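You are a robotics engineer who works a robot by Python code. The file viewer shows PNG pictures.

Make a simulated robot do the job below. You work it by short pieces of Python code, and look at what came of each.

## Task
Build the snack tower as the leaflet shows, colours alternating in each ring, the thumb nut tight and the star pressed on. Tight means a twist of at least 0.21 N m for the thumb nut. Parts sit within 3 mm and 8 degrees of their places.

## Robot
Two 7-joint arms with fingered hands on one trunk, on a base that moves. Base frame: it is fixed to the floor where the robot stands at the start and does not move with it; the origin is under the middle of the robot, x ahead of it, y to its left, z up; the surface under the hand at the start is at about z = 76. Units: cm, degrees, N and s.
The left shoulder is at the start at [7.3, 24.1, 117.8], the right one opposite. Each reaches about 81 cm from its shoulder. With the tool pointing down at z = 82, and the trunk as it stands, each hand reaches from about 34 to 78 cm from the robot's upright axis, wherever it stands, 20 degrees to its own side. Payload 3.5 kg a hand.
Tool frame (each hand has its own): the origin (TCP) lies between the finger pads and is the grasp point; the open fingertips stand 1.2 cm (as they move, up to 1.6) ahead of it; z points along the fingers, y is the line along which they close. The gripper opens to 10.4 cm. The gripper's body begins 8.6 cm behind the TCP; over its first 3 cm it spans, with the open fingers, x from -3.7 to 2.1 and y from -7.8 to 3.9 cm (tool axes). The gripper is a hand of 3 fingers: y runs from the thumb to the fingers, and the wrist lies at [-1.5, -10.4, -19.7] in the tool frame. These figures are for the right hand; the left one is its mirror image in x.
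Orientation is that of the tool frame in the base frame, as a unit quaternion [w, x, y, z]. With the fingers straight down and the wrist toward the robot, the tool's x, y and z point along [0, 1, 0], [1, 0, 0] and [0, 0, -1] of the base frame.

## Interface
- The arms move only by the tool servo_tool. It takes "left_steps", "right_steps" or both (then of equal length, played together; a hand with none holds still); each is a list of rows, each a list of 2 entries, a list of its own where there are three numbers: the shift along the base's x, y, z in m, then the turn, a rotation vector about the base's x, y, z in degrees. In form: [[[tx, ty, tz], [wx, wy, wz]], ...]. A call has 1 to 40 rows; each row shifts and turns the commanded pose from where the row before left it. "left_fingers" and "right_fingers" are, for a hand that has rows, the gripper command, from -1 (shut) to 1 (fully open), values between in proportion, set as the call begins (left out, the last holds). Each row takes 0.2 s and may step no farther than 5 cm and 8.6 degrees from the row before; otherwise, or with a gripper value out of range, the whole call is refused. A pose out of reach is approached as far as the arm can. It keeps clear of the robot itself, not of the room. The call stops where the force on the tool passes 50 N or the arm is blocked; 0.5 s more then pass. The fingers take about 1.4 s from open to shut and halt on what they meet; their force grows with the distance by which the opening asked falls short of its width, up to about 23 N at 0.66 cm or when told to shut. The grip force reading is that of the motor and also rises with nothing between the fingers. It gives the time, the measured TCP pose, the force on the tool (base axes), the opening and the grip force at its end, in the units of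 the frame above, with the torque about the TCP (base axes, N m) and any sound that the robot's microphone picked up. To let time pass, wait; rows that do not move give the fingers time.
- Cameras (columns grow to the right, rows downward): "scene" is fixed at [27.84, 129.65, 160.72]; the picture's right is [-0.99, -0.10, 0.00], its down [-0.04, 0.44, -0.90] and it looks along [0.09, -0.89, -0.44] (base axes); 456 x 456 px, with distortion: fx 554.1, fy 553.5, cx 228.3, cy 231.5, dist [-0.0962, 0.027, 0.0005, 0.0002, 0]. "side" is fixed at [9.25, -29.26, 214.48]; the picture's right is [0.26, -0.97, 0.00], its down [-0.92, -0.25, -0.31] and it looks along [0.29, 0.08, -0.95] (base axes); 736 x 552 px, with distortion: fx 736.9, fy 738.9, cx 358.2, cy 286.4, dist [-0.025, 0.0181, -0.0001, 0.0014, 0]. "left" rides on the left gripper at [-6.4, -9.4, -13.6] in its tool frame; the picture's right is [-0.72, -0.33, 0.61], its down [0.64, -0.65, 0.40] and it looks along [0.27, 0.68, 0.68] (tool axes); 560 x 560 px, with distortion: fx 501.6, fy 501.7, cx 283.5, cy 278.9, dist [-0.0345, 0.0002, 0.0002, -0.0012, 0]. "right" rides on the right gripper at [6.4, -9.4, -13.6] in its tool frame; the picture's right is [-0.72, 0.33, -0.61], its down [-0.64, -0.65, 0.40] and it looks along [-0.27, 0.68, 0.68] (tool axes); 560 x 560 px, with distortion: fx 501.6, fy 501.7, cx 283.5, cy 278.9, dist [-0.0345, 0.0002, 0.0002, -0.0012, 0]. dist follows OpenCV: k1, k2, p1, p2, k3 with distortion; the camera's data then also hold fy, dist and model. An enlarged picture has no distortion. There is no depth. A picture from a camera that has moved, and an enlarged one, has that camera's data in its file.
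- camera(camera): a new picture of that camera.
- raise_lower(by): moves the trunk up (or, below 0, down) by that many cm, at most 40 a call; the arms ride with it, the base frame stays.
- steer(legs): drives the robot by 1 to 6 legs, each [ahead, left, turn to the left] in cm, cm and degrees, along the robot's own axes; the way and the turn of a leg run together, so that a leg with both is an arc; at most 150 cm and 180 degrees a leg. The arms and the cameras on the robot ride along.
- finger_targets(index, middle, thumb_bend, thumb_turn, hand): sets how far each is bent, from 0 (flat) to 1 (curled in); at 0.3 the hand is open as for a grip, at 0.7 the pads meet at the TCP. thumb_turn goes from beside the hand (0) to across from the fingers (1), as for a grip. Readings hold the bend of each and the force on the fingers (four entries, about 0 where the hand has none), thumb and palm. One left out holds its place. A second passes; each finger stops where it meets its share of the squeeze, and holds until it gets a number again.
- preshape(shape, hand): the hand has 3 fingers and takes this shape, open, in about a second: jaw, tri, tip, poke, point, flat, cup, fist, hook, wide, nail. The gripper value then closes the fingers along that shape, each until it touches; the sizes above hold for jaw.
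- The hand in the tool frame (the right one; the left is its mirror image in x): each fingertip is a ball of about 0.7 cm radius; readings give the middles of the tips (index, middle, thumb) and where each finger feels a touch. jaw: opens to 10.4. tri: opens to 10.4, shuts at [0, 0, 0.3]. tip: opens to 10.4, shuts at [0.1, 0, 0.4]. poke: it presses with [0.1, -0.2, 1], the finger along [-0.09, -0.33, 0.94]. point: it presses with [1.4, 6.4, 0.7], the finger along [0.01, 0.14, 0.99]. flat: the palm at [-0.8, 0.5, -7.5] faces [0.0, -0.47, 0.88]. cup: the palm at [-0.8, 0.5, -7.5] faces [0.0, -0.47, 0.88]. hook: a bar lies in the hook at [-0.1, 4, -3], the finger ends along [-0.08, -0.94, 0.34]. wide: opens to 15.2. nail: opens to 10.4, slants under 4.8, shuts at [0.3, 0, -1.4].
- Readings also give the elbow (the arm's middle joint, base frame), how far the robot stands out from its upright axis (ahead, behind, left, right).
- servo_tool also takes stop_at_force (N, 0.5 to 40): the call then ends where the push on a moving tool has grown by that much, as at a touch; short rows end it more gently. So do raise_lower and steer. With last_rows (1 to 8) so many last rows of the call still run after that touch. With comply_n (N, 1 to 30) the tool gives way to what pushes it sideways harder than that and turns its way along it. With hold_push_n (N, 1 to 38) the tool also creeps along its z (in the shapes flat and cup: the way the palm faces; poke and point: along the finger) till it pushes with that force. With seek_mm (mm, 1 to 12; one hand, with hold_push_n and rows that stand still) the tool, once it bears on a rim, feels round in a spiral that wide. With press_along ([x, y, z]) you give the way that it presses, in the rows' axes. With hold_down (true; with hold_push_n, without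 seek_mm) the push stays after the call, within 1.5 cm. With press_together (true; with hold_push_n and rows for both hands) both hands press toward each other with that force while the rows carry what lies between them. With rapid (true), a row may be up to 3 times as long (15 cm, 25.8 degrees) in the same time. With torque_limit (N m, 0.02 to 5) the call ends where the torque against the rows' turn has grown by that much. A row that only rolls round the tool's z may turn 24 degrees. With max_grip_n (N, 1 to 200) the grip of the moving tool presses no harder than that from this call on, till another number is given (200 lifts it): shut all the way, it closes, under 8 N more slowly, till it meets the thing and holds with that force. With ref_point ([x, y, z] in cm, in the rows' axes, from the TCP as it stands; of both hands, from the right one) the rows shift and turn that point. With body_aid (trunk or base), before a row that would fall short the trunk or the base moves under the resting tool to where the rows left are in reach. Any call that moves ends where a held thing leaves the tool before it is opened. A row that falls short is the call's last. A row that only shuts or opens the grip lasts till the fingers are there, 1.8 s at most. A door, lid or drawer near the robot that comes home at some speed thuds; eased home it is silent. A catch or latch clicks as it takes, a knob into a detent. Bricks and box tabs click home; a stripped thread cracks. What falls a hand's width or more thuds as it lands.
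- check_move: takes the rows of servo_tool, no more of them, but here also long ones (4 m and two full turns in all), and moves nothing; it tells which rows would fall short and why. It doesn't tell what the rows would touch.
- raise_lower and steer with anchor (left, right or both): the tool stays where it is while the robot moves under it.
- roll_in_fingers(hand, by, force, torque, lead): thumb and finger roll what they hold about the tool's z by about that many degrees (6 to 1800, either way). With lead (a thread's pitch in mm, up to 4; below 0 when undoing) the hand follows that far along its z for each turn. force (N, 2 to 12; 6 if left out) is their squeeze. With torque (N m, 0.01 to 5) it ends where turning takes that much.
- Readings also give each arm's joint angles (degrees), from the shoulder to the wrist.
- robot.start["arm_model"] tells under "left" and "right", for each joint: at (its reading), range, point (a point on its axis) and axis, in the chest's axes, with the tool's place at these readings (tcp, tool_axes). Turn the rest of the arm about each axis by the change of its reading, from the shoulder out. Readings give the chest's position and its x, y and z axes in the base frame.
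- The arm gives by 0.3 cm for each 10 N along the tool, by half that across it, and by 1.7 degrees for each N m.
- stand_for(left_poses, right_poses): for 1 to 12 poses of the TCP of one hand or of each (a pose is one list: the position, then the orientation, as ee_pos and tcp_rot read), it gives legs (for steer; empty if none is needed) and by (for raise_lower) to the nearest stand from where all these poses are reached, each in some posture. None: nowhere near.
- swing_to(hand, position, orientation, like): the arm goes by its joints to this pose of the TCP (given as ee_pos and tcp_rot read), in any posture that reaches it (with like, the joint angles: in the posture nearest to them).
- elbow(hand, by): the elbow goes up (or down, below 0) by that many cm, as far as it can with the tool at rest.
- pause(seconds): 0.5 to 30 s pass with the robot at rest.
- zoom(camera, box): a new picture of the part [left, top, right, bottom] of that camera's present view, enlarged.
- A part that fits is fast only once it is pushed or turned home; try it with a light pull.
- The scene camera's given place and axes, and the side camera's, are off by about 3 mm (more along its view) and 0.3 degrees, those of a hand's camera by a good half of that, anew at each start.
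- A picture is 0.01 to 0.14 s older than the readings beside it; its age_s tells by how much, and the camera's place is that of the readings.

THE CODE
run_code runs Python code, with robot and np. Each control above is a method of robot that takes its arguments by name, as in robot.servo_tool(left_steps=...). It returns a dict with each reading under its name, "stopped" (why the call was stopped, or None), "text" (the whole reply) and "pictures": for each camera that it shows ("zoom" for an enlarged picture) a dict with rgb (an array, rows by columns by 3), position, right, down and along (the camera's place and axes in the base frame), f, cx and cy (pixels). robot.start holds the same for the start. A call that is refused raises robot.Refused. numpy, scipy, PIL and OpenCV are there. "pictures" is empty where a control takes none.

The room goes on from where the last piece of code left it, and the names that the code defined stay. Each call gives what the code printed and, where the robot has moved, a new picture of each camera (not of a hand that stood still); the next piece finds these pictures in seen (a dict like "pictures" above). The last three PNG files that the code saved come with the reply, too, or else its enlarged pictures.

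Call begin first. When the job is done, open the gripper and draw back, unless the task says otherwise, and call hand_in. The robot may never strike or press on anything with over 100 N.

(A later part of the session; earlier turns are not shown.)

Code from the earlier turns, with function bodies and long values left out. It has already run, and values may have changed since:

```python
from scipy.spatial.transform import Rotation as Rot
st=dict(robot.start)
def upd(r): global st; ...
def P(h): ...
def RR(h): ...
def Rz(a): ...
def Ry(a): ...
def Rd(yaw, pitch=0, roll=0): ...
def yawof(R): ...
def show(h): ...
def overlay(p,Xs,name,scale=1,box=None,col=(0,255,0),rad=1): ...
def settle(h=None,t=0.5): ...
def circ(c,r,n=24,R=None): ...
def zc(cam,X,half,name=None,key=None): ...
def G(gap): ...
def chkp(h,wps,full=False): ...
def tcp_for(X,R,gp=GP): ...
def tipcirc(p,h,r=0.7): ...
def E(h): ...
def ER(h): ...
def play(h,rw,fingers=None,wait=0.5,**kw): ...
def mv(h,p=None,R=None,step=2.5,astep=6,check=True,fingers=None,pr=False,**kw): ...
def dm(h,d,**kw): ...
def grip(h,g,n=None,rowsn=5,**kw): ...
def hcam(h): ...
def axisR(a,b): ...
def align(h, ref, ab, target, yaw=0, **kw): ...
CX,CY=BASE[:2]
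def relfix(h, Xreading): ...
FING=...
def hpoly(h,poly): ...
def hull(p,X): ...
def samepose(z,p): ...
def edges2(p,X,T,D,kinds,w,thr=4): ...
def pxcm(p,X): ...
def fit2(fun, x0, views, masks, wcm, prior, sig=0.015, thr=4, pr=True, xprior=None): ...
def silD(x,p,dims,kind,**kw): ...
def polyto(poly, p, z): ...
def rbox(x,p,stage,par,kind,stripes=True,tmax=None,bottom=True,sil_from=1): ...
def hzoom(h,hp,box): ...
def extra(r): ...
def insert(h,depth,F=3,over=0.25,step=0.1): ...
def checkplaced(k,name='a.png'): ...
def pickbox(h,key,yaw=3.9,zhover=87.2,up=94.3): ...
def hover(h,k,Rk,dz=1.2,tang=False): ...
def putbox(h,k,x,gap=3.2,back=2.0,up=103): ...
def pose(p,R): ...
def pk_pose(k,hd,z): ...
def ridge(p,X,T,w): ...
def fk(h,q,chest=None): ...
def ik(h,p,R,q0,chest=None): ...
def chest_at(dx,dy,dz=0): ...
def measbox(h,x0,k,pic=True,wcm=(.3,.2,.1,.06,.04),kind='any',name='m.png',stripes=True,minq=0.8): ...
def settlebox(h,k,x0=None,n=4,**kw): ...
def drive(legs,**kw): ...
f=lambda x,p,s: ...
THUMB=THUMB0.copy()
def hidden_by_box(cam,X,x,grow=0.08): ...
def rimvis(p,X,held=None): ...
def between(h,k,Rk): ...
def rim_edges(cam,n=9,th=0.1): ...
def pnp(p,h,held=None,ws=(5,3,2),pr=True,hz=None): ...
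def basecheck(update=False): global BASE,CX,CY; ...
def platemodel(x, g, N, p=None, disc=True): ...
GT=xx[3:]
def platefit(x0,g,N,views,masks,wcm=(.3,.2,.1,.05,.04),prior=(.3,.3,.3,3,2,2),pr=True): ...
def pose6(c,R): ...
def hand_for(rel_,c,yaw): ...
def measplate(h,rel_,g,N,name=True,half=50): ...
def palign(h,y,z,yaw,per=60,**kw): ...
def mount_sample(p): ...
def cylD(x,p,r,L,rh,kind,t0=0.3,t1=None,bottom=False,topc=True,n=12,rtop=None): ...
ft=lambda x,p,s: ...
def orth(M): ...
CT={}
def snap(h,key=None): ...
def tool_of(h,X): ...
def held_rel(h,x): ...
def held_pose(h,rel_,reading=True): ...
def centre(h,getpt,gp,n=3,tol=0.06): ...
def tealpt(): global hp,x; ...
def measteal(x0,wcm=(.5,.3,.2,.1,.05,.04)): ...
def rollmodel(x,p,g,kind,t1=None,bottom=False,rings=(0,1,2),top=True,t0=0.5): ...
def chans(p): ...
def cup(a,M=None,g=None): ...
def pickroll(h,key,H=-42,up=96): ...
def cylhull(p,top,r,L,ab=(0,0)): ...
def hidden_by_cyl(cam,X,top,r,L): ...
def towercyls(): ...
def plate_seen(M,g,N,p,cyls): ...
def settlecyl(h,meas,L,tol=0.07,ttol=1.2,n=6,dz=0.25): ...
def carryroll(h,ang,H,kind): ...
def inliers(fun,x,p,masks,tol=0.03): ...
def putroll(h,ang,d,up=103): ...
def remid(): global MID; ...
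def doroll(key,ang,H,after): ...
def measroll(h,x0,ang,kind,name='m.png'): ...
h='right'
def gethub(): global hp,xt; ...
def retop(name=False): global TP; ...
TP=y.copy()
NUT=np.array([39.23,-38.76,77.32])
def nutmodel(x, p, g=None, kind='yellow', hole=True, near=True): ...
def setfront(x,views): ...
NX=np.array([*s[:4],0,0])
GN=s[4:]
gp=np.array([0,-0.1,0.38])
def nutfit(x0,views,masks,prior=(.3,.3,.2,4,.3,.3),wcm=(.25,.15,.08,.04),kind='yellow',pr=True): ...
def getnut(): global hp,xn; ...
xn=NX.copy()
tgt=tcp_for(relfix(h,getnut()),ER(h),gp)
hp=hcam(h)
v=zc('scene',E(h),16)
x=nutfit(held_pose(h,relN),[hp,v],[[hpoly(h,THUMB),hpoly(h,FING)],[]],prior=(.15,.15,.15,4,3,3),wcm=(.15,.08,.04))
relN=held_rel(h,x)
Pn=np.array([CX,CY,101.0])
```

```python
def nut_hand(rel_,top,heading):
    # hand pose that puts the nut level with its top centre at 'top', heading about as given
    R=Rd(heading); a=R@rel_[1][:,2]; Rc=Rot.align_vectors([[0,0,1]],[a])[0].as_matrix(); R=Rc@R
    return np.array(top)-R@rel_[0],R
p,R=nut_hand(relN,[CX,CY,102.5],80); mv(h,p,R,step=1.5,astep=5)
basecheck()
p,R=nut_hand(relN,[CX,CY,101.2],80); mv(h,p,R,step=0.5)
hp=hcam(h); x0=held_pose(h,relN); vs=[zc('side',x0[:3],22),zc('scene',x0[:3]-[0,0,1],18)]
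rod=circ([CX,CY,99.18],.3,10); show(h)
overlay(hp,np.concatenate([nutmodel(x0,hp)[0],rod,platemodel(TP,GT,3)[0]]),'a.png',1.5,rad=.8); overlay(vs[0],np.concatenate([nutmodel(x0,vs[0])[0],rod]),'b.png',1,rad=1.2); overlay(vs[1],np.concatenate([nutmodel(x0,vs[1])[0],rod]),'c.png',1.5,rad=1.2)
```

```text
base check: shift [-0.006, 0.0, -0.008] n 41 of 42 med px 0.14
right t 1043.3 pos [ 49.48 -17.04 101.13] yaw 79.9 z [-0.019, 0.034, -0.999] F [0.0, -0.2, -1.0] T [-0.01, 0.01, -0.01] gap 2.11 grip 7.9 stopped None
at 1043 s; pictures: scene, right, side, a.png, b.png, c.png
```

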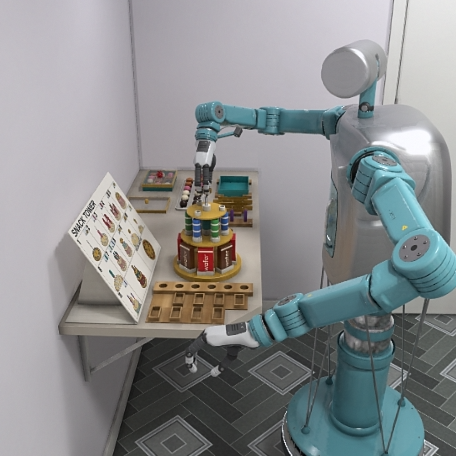

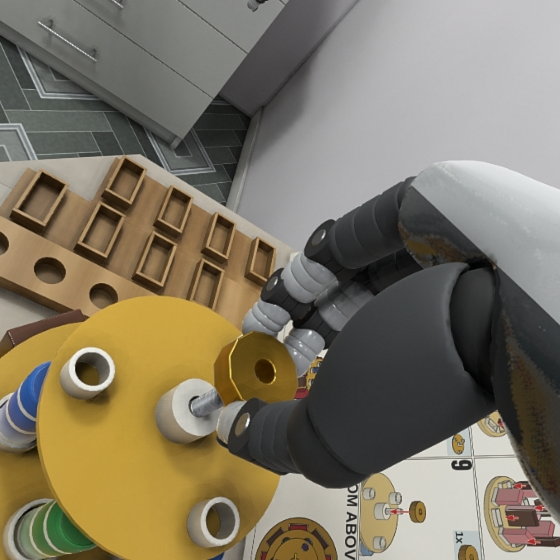

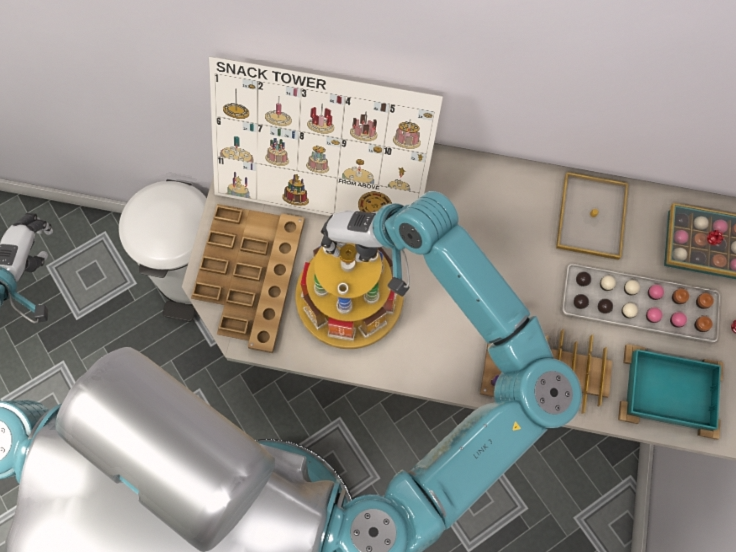

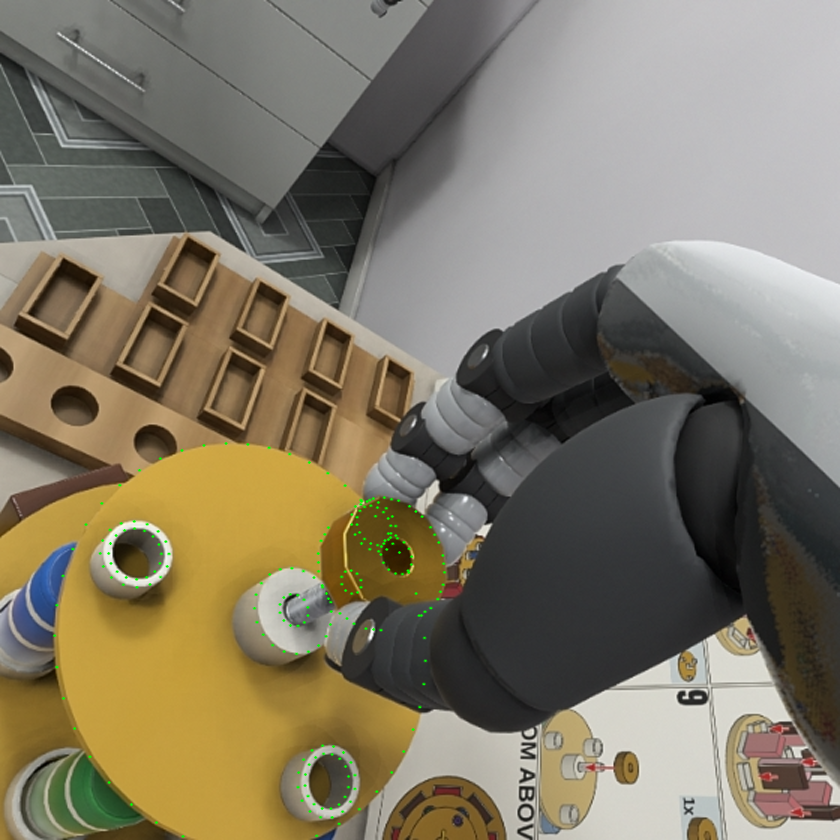

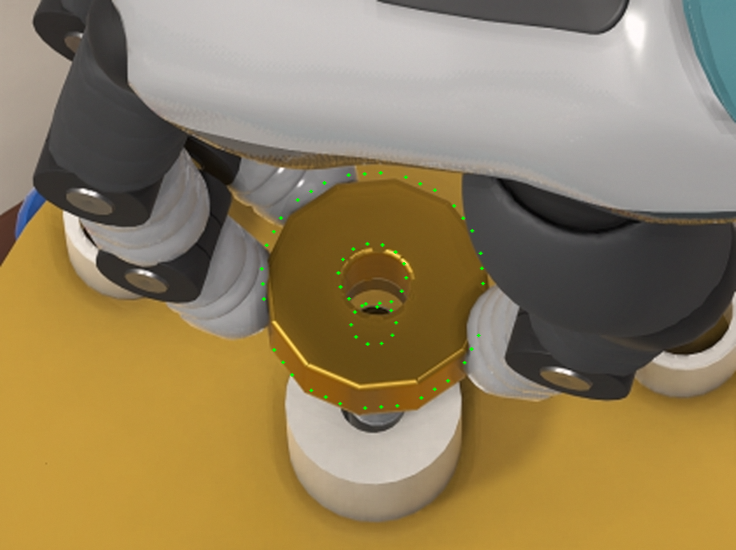

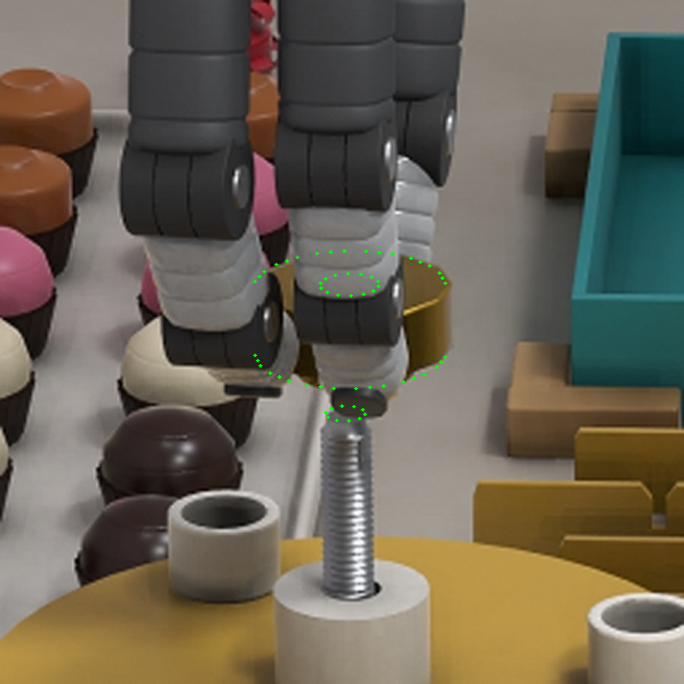

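```python
def regcam(h,hp,extra_masks=()):
    # register the hand picture to the top plate as the fixed cameras see it
    xp=platefit(TP,GT,3,[hp],[[hpoly(h,THUMB),hpoly(h,FING),*extra_masks]],prior=(.3,.3,.3,1,.4,.4),pr=False)
    Rm=axisR(*xp[4:6])@Rz(xp[3]); Rt=axisR(*TP[4:6])@Rz(TP[3]); Q=Rt@Rm.T
    q=dict(hp); q['position']=TP[:3]+Q@(np.array(hp['position'])-xp[:3])
    for k in('right','down','along'): q[k]=Q@np.array(hp[k])
    p,R=CT[h]; CT[h]=(TP[:3]+Q@(p-xp[:3]),Q@R)
    print('  reg',(xp-TP).round(2).tolist())
    return q
def nuthull(p,x,gr=0.1):
    R=axisR(x[4],x[5]); return hull(p,np.concatenate([circ(x[:3],1.5+gr,24,R),circ(x[:3]-1.15*R[:,2],1.5+gr,24,R)]))
def measnut(name=True,side=True,scene=False):
    global relN
    hp0=hcam(h); x0=held_pose(h,relN); hp=regcam(h,hp0,[nuthull(hp0,x0)]); x0=held_pose(h,relN)
    vs=[hp]; ms=[[hpoly(h,THUMB),hpoly(h,FING)]]
    if side: vs.append(zc('side',x0[:3],22)); ms.append([])
    if scene: vs.append(zc('scene',x0[:3]-[0,0,1],18)); ms.append([])
    x=nutfit(x0,vs,ms,prior=(.1,.1,.1,5,2,2),wcm=(.15,.08,.04,.03),kind='any')
    r2=held_rel(h,x); print(' slip',(r2[0]-relN[0]).round(2),Rot.from_matrix(r2[1]@relN[1].T).as_rotvec(degrees=True).round(1)); relN=r2
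    bot=x[:3]-1.15*axisR(*x[4:6])[:,2]; print(' nut bottom - rod tip',(bot-[CX,CY,99.2]).round(2),'tilt',x[4:6].round(1))
    if name:
        overlay(hp,nutmodel(x,hp)[0],'a.png',3,box=(100,260,380,540),rad=1.2)
        for v,n in zip(vs[1:],('b.png','c.png')): overlay(v,np.concatenate([nutmodel(x,v)[0],rod]),n,1,rad=1.2)
    return x,bot
GN[1]=1.07
x,bot=measnut()
```

```text
reg [0.06, 0.0, 0.09, -0.05, -0.18, -0.04]
 fit [49.4, -16.85, 101.29, 50.63, 1.44, 1.05] sd [0.01, 0.01, 0.01, 0.88, 0.43, 0.47] med mm 0.06 [29, 48]
 slip [ 0.01 -0.07 -0.1 ] [-1.2  1.1 -1.1]
 nut bottom - rod tip [-0.19 -0.1   0.94] tilt [1.4 1.1]
at 1043 s; pictures: a.png, b.png
```

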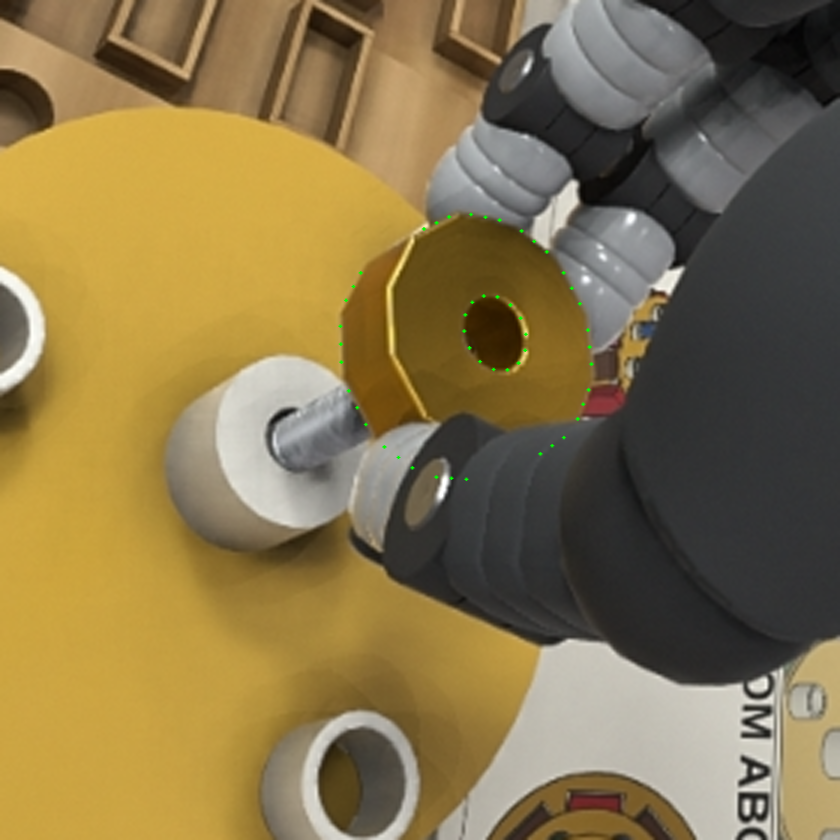

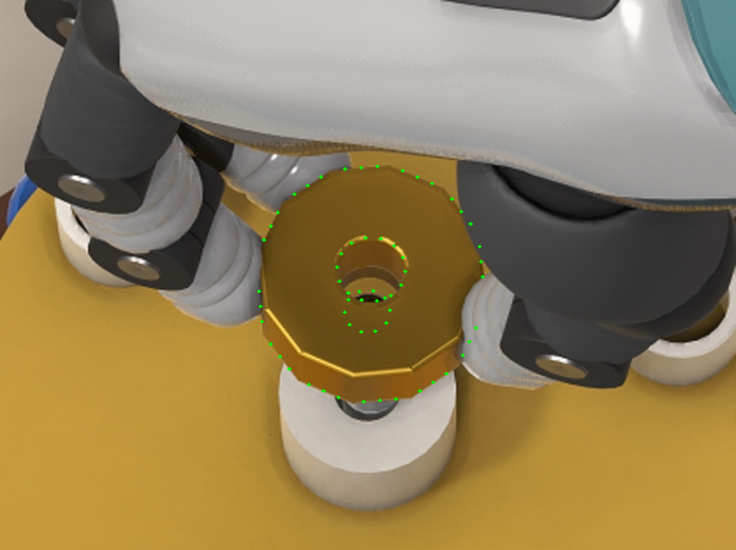

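```python
RT=np.array([49.56,-16.71])
align(h,bot,x[4:6]*0.8,[*RT,99.55],step=0.3,check=False)
x,bot=measnut(False)
for i in range(3):
    if np.linalg.norm(bot[:2]-RT)<0.055: break
    dm(h,[*(RT-bot[:2])*0.8,0],check=False); x,bot=measnut(False)
x,bot=measnut(); show(h)
```

```text
reg [0.06, 0.08, -0.02, -0.04, -0.1, 0.08]
 fit [49.52, -16.67, 100.73, 51.21, 1.15, 0.3] sd [0.01, 0.01, 0.01, 0.92, 0.46, 0.47] med mm 0.05 [30, 45]
 slip [-0.  0. -0.] [-0.4  0.2 -0.2]
 nut bottom - rod tip [-0.05  0.07  0.38] tilt [1.2 0.3]
  reg [-0.11, 0.12, 0.09, -0.02, -0.08, 0.09]
 fit [49.53, -16.78, 100.71, 51.13, 0.77, -0.24] sd [0.01, 0.01, 0.01, 1.0, 0.49, 0.47] med mm 0.07 [30, 43]
 slip [ 0. -0.  0.] [ 0.3 -0.6  0.1]
 nut bottom - rod tip [-0.04 -0.04  0.36] tilt [ 0.8 -0.2]
  reg [-0.09, 0.07, 0.06, -0.1, -0.08, -0.02]
 fit [49.63, -16.66, 100.8, 51.66, 1.05, 0.18] sd [0.01, 0.01, 0.01, 0.94, 0.47, 0.48] med mm 0.06 [30, 44]
 slip [-0.    0.01  0.01] [-0.2  0.4 -0.5]
 nut bottom - rod tip [0.06 0.08 0.45] tilt [1.1 0.2]
  reg [0.1, 0.08, -0.06, -0.1, -0.15, -0.02]
 fit [49.48, -16.79, 100.75, 51.02, 0.77, -0.11] sd [0.01, 0.01, 0.01, 0.96, 0.49, 0.46] med mm 0.06 [30, 45]
 slip [ 0.   -0.   -0.01] [ 0.2 -0.3  0.6]
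 nut bottom - rod tip [-0.09 -0.05  0.4 ] tilt [ 0.8 -0.1]
  reg [0.1, 0.08, -0.06, -0.1, -0.16, -0.02]
 fit [49.48, -16.79, 100.75, 51.02, 0.66, -0.16] sd [0.01, 0.01, 0.01, 0.95, 0.49, 0.47] med mm 0.06 [30, 44]
 slip [-0.  0.  0.] [ 0.1 -0.1 -0. ]
 nut bottom - rod tip [-0.09 -0.06  0.4 ] tilt [ 0.7 -0.2]
right t 1047.7 pos [ 49.77 -16.82 100.59] yaw 80.2 z [-0.004, 0.02, -1.0] F [0.4, 0.7, -0.2] T [0.0, 0.01, -0.03] gap 2.11 grip 7.9 stopped None
at 1048 s; pictures: scene, right, side, a.png, b.png
```

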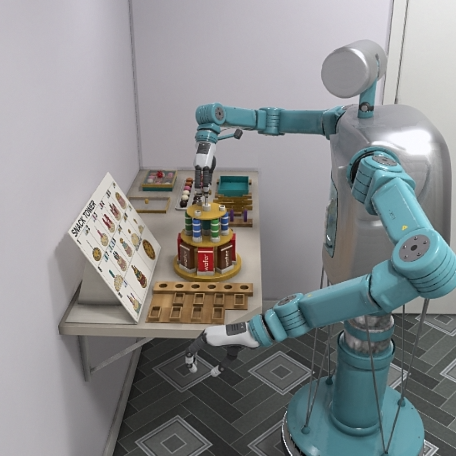

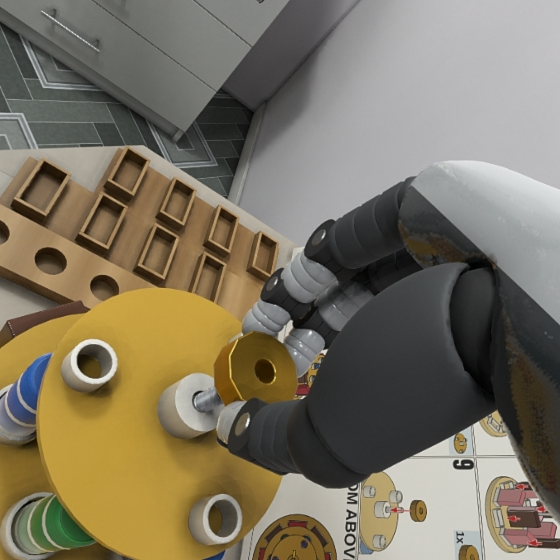

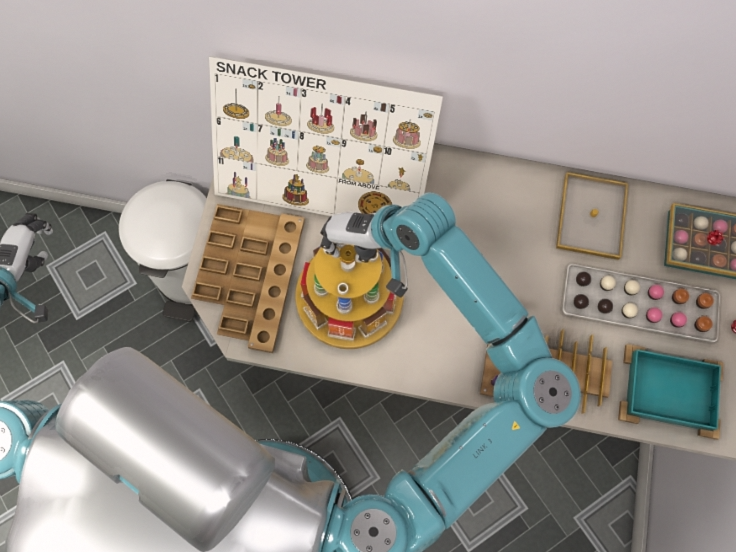

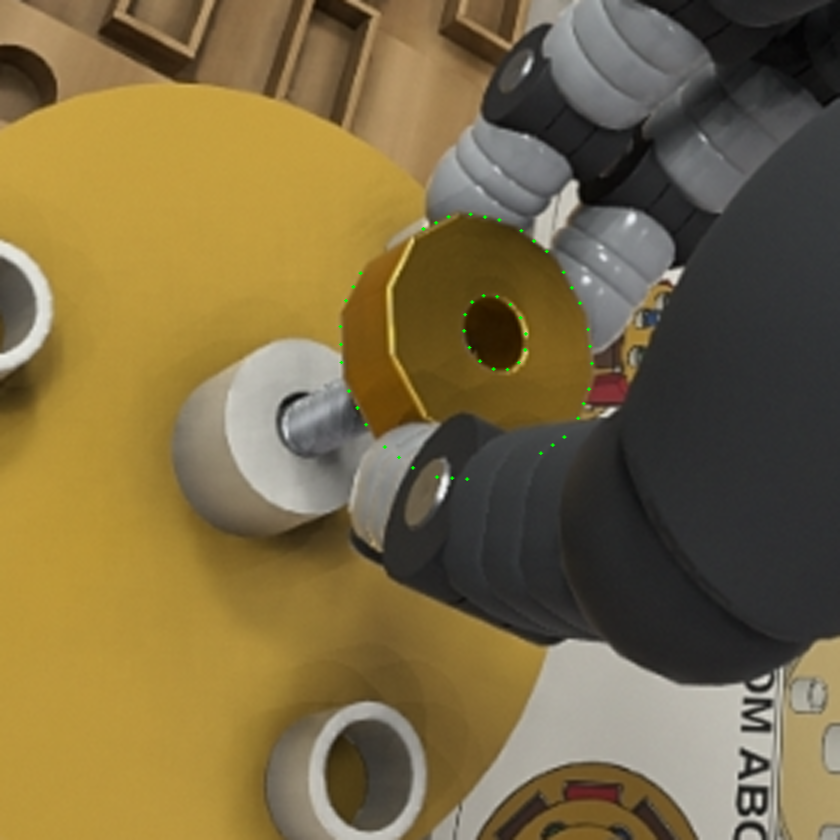

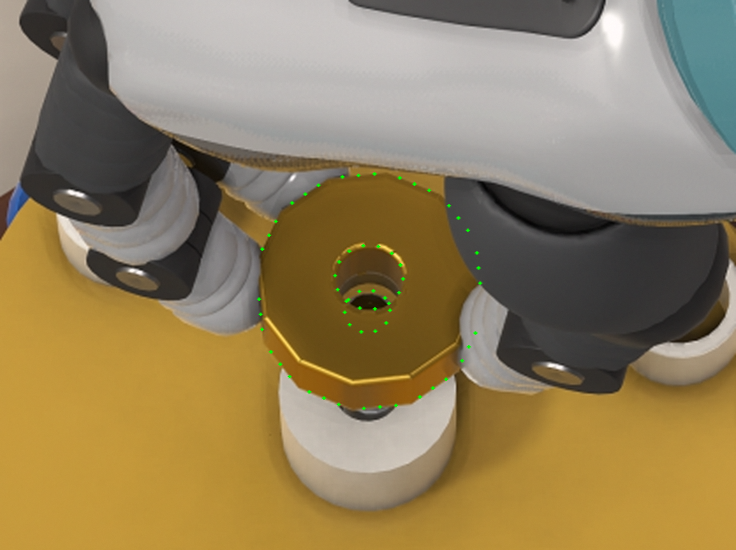

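```python
r=dm(h,[0.04,0.025,-0.25],step=0.08,check=False); x,bot=measnut(False)
r=dm(h,[0,0,-0.9],step=0.06,stop_at_force=2.5,check=False); settle(h,1.0); print(st['right_mean force'])
x,bot=measnut(scene=True)
```

```text
reg [0.07, -0.06, -0.03, -0.02, -0.16, 0.08]
 fit [49.48, -16.74, 100.5, 51.51, 0.96, 0.01] sd [0.01, 0.01, 0.01, 0.92, 0.45, 0.46] med mm 0.06 [30, 45]
 slip [ 0. -0. -0.] [-0.3  0.2 -0.5]
 nut bottom - rod tip [-0.09 -0.    0.15] tilt [1. 0.]
right t 1054.2 pos [ 49.71 -16.83  99.44] yaw 80.2 z [-0.004, 0.02, -1.0] F [-0.5, -0.7, -0.1] T [-0.01, 0.01, -0.01] gap 2.08 grip 7.7 stopped None
[-0.07, 0.02, -0.75]
  reg [-0.04, -0.04, 0.14, -0.01, -0.11, -0.03]
 fit [49.55, -16.67, 99.53, 50.29, 0.04, 1.19] sd [0.0, 0.0, 0.0, 0.94, 0.29, 0.33] med mm 0.10 [31, 46, 35]
 slip [0.   0.06 0.04] [1.1 1.  1.2]
 nut bottom - rod tip [-0.05  0.05 -0.82] tilt [0.  1.2]
at 1054 s; pictures: scene, right, side, a.png, b.png, c.png
```

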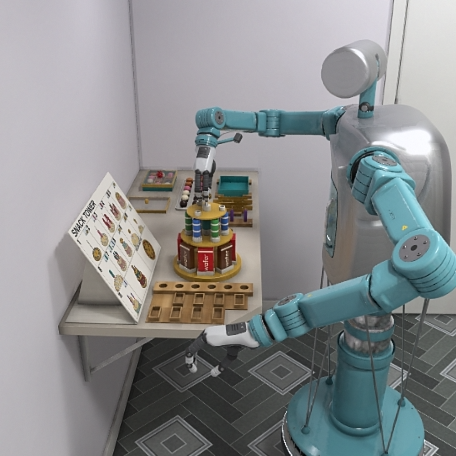

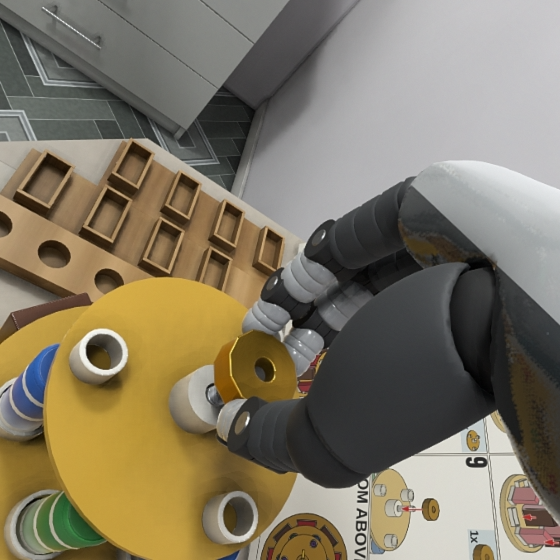

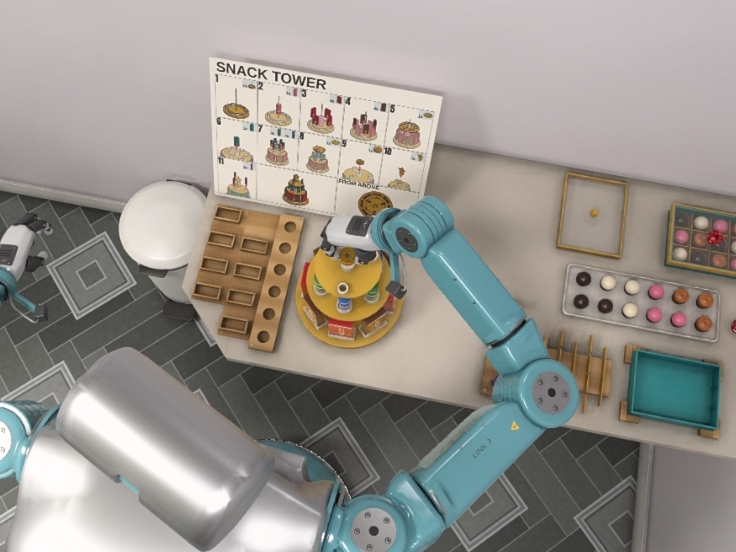

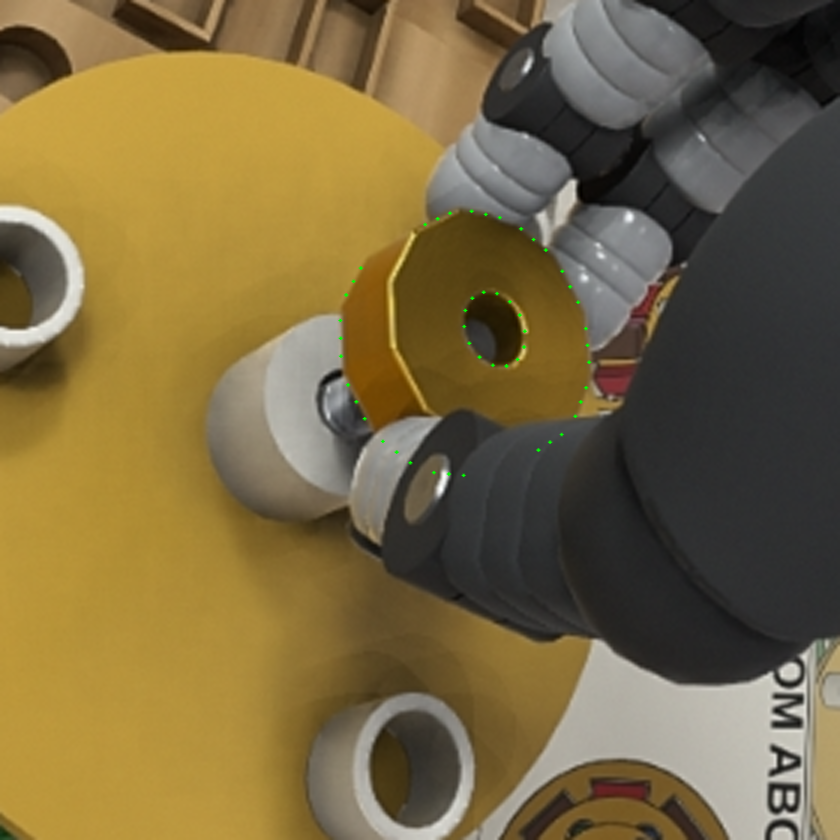

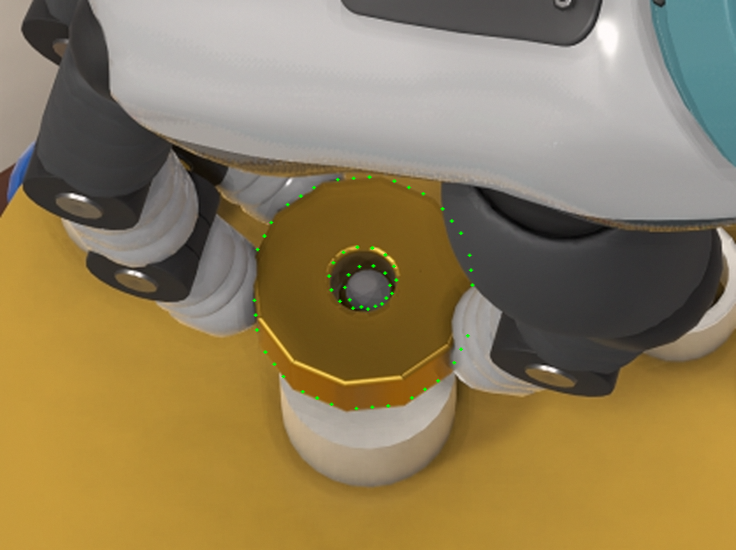

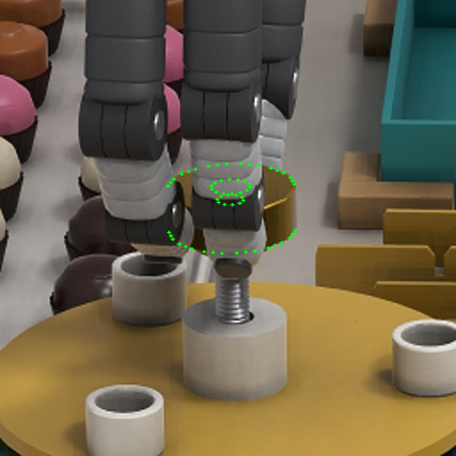

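```python
r=dm(h,[0,0,-2.0],step=0.06,stop_at_force=2.5,check=False); settle(h,1.0); print(st['right_mean force'])
x,bot=measnut(scene=True)
```

```text
STOP: stopped in row 27 (right hand): the force on the tool changed by as much as was asked; the commanded pose now lies on the row's line, as far along as the tool got F [-0.4, 1.1, 0.9]
right t 1061.6 pos [ 49.76 -16.87  98.  ] yaw 80.2 z [-0.004, 0.02, -1.0] F [-1.0, 0.6, 0.4] T [0.01, 0.05, -0.01] gap 2.12 grip 8.1 stopped None
[-0.49, -0.19, 0.09]
  reg [0.16, -0.01, 0.04, -0.14, -0.13, -0.07]
 fit [49.57, -16.73, 98.17, 51.17, 0.68, 0.72] sd [0.0, 0.0, 0.0, 0.89, 0.23, 0.31] med mm 0.09 [26, 39, 39]
 slip [-0.01 -0.06 -0.03] [-0.6 -0.3 -0.9]
 nut bottom - rod tip [-0.02  0.   -2.18] tilt [0.7 0.7]
at 1062 s; pictures: scene, right, side, a.png, b.png, c.png
```

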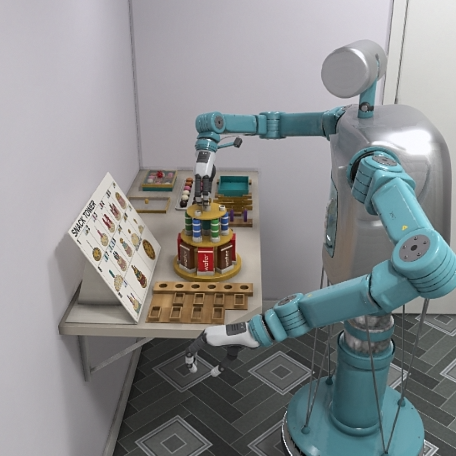

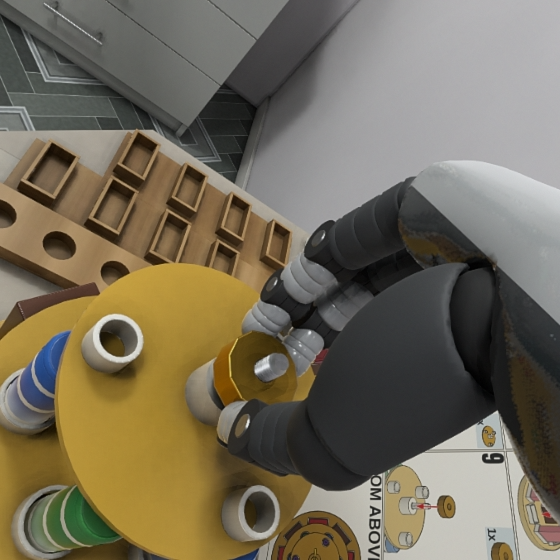

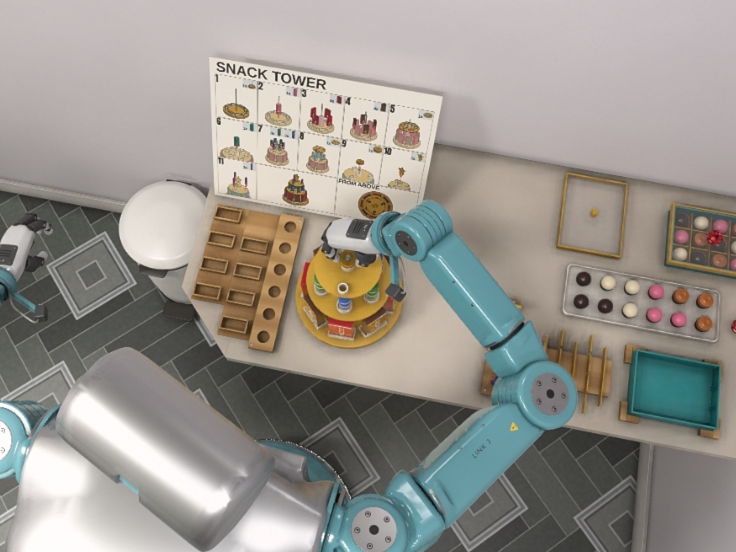

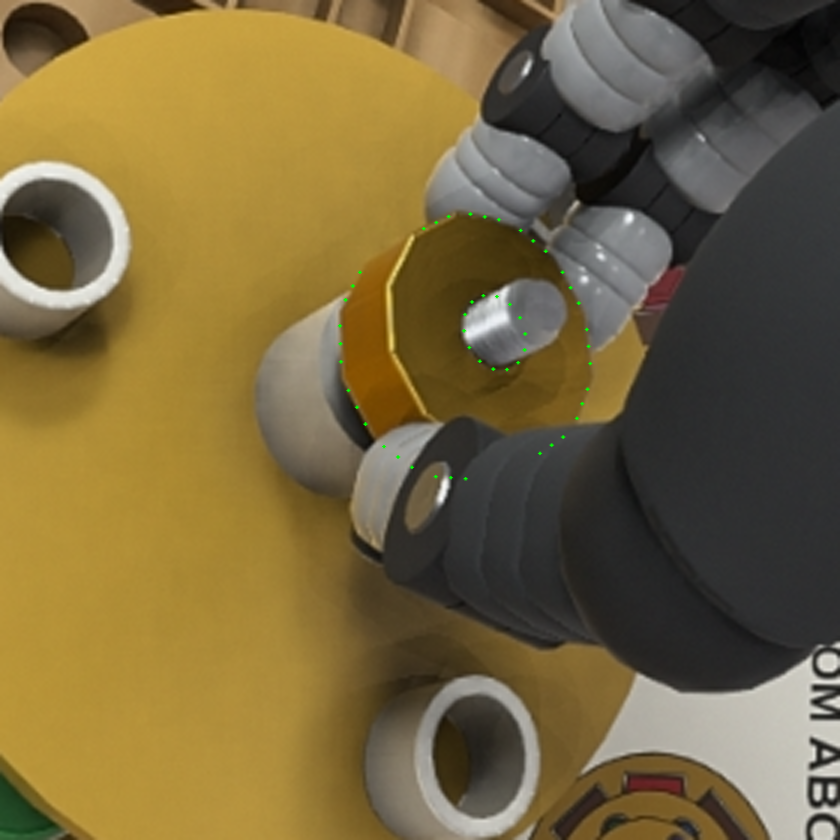

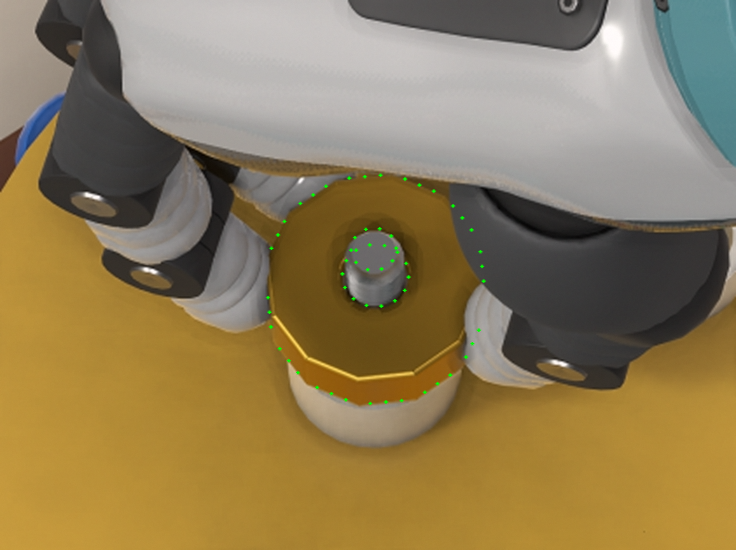

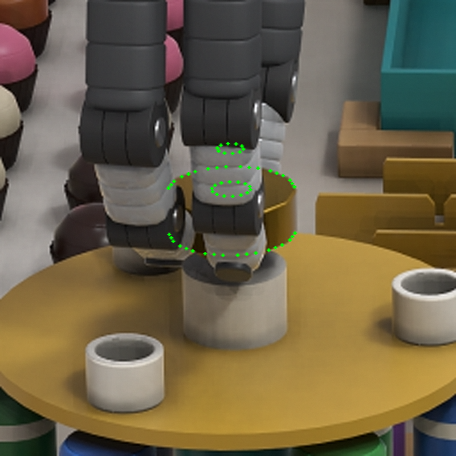

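```python
r=dm(h,[0,0,-0.5],step=0.05,stop_at_force=3.5,check=False); settle(h,1.0); print(st['right_mean force'])
x,bot=measnut(False)
def turnrows(h,deg,n,axis_xy,dz=0):
    p=E(h).copy(); c=np.array([axis_xy[0],axis_xy[1],p[2]]); rw=[]
    for i in range(n):
        q=c+Rz(deg/n)@(p-c); d=q-p; d[2]=dz/n; rw.append([(d/100).tolist(),[0,0,deg/n]]); p=q
    return rw
def nutaxis(): return (E(h)+ER(h)@relN[0])[:2]
r=play(h,turnrows(h,-45,12,nutaxis()),hold_push_n=3,comply_n=2,torque_limit=0.15) if False else None
print(st['text'][-900:])
```

```text
STOP: stopped in row 5 (right hand): the force on the tool changed by as much as was asked; the commanded pose now lies on the row's line, as far along as the tool got F [0.5, -0.8, 1.1]
right t 1064.6 pos [ 49.75 -16.86  97.98] yaw 80.2 z [-0.004, 0.02, -1.0] F [1.8, 0.2, 0.9] T [0.04, -0.01, -0.01] gap 2.14 grip 8.3 stopped None
[0.4, -0.17, 1.05]
  reg [0.16, -0.01, 0.04, -0.14, -0.15, -0.07]
 fit [49.57, -16.74, 98.2, 52.55, 0.21, 1.8] sd [0.01, 0.01, 0.01, 1.02, 0.61, 0.5] med mm 0.08 [28, 39]
 slip [-0.   -0.   -0.05] [ 0.7  1.  -1.4]
 nut bottom - rod tip [-0.04 -0.01 -2.15] tilt [0.2 1.8]
taken
at 1065 s; pictures: scene, side, 1752_zoom.png
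```

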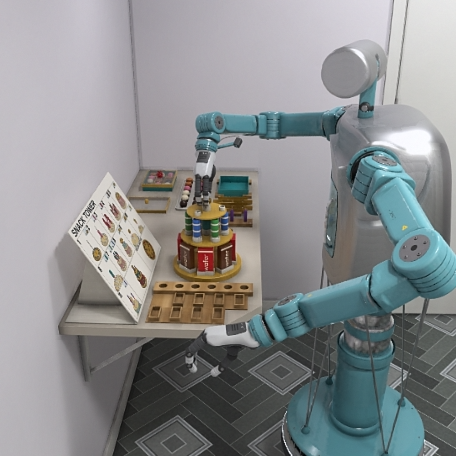

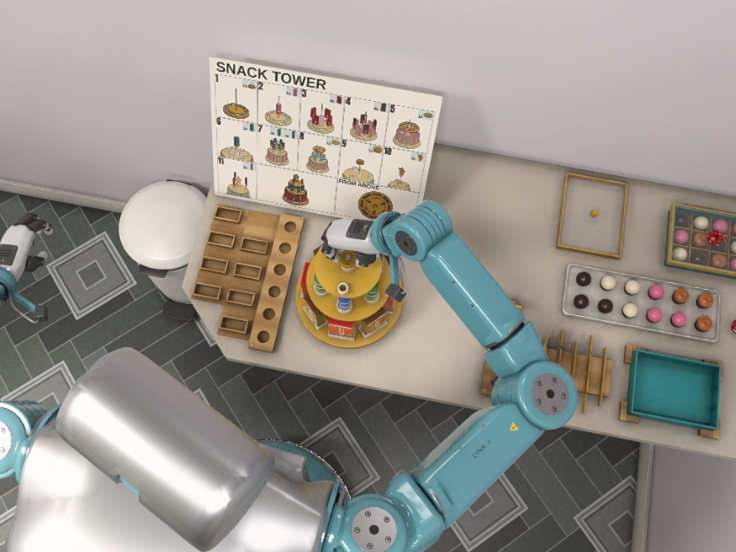

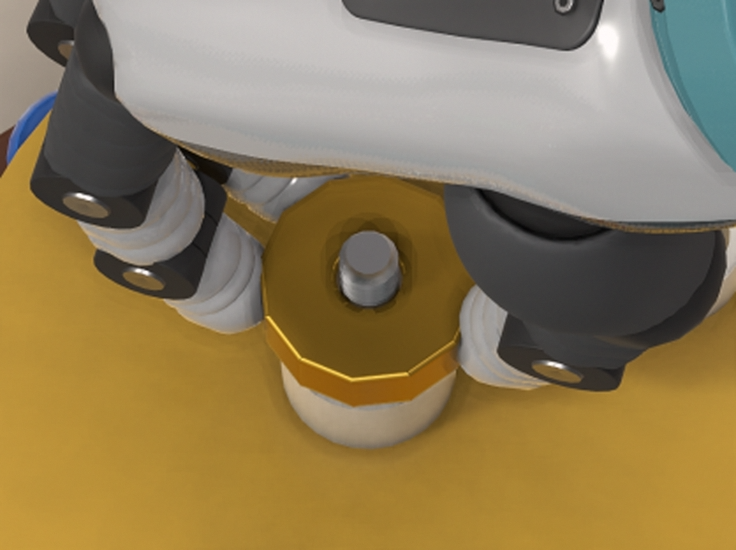

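```python
def meanF(h,t=1.0):
    r=upd(robot.pause(seconds=t)); return np.array(r[h+'_mean force']),np.array(r[h+'_ft_torque'])
for i in range(3):
    r=play(h,turnrows(h,-20,6,nutaxis()),hold_push_n=2.5,torque_limit=0.15)
    F,T=meanF(h,0.6); print('heading %.1f'%yawof(RR(h)),'pos',P(h),'F',F,'T',T)
    if r['stopped'] or np.linalg.norm(F[:2])>3: break
x,bot=measnut(side=False,scene=True); basecheck()
```

```text
heading 60.5 pos [ 49.64 -16.92  97.97] F [ 1.58 -0.56  2.22] T [0.01 0.   0.04]
heading 40.4 pos [ 49.57 -16.95  97.95] F [ 2.78 -1.96  2.31] T [-0.02 -0.01  0.03]
  reg [0.09, 0.08, 0.04, -0.08, -0.28, 0.12]
 fit [49.58, -16.71, 98.17, 14.71, 0.12, 0.33] sd [0.01, 0.01, 0.0, 1.36, 0.24, 0.32] med mm 0.10 [27, 45]
 slip [-0.03  0.02 -0.01] [-0.  -1.3 -2.2]
 nut bottom - rod tip [ 0.    0.01 -2.18] tilt [0.1 0.3]
 base check: shift [-0.009, 0.005, 0.022] n 36 of 42 med px 0.14
at 1070 s; pictures: scene, right, side, a.png, b.png
```

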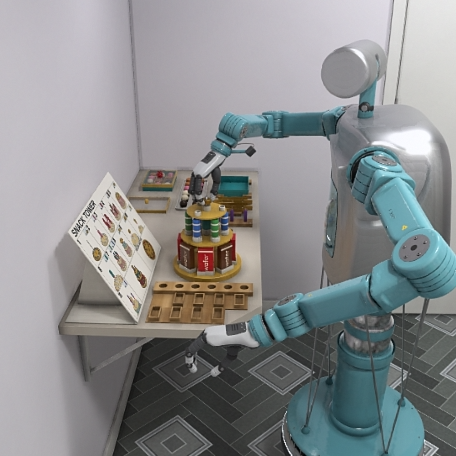

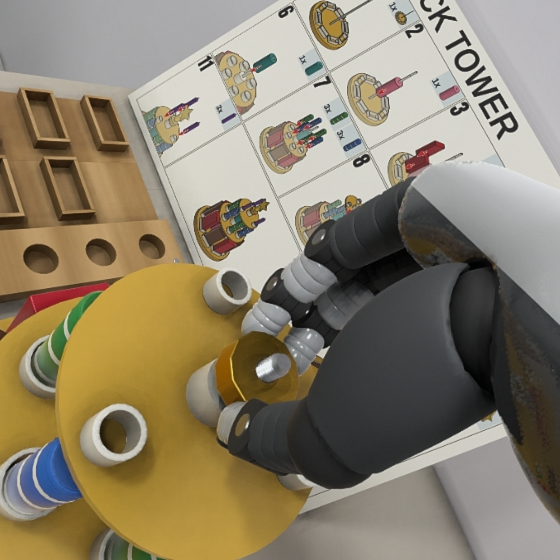

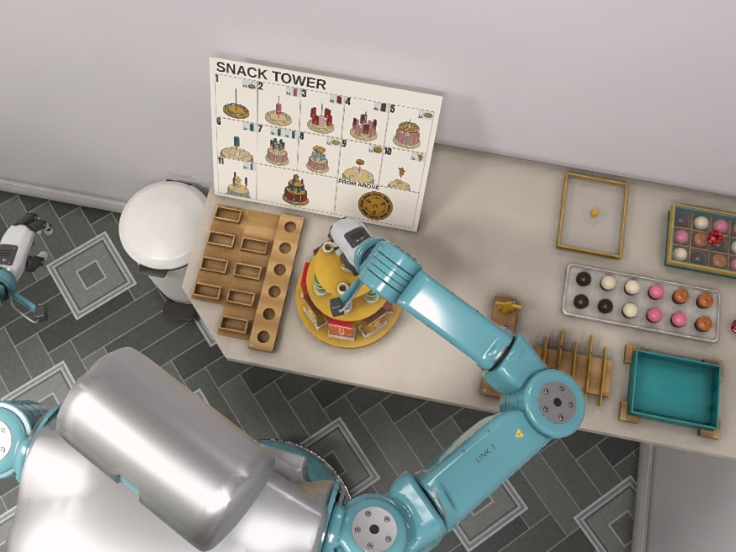

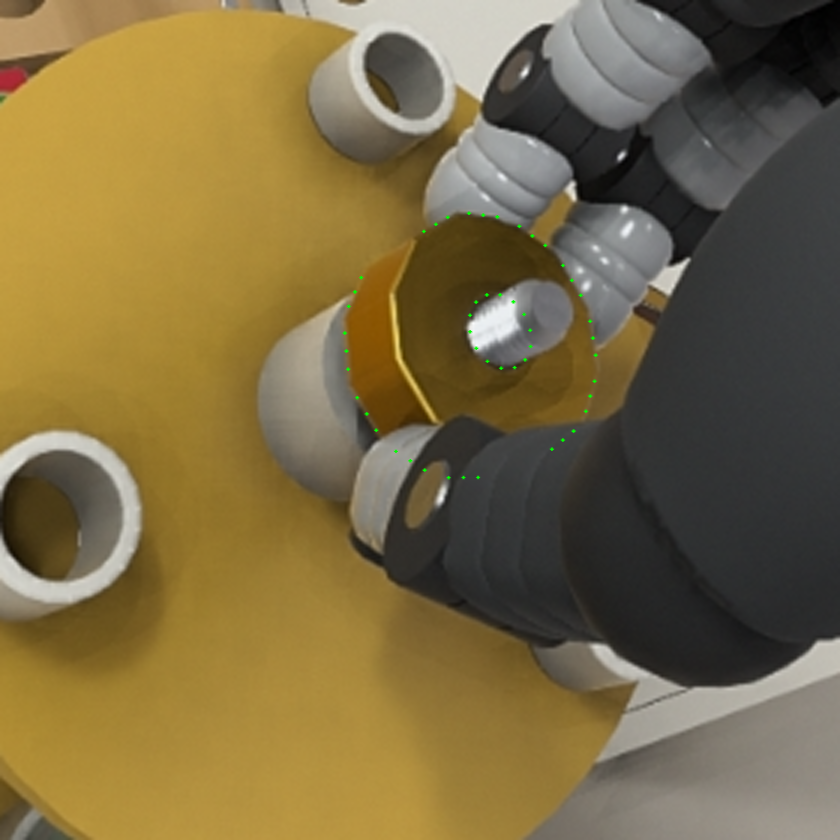

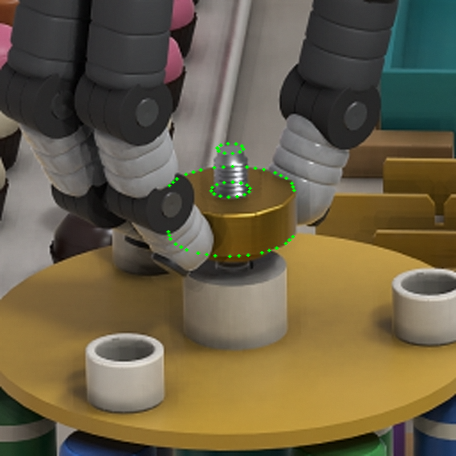

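```python
def relieve(h,n=4,tol=1.0,k=0.02):
    for i in range(n):
        F,T=meanF(h,0.6)
        if np.linalg.norm(F[:2])<tol: break
        dm(h,[*np.clip(k*F[:2],-.12,.12),0],check=False,wait=0)
    print('  F',F,'T',T); return F
relieve(h)
for i in range(2):
    r=play(h,turnrows(h,-20,6,nutaxis()),hold_push_n=2.5,torque_limit=0.15)
    F,T=meanF(h,0.6); print('heading %.1f'%yawof(RR(h)),'pos',P(h),'F',F,'T',T); relieve(h)
    if r['stopped']: break
z0=E(h)[2]
r=dm(h,[0,0,0.4],step=0.05,stop_at_force=4.5,check=False); F,T=meanF(h); print('pull',E(h)[2]-z0,F)
x,bot=measnut(side=False,scene=True)
```

```text
F [ 0.96 -0.73  2.79] T [-0.04  0.02  0.05]
heading 20.5 pos [ 49.62 -16.9   98.07] F [-0.41 -2.47  2.94] T [-0.02  0.05  0.05]
  F [ 0.18 -1.52  3.16] T [0.02 0.01 0.02]
heading 0.6 pos [ 49.61 -17.01  98.02] F [ 0.08 -0.7   0.7 ] T [-0.04 -0.03  0.02]
  F [-0.42 -0.77  0.64] T [-0.01 -0.01  0.06]
  STOP: stopped in row 9 (right hand): the force on the tool changed by as much as was asked; the commanded pose now lies on the row's line, as far along as the tool got F [-0.8, -0.2, -2.3]
pull 0.060000000000002274 [-0.77 -1.07 -1.4 ]
  reg [0.01, -0.13, 0.1, -0.09, -0.12, 0.09]
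 fit [49.58, -16.73, 98.14, -28.51, 0.23, 0.4] sd [0.01, 0.01, 0.0, 1.26, 0.21, 0.29] med mm 0.06 [32, 50]
 slip [ 0.08 -0.02  0.12] [ 0.  -0.4  3.2]
 nut bottom - rod tip [-0.   -0.   -2.21] tilt [0.2 0.4]
at 1089 s; pictures: scene, right, side, a.png, b.png
```

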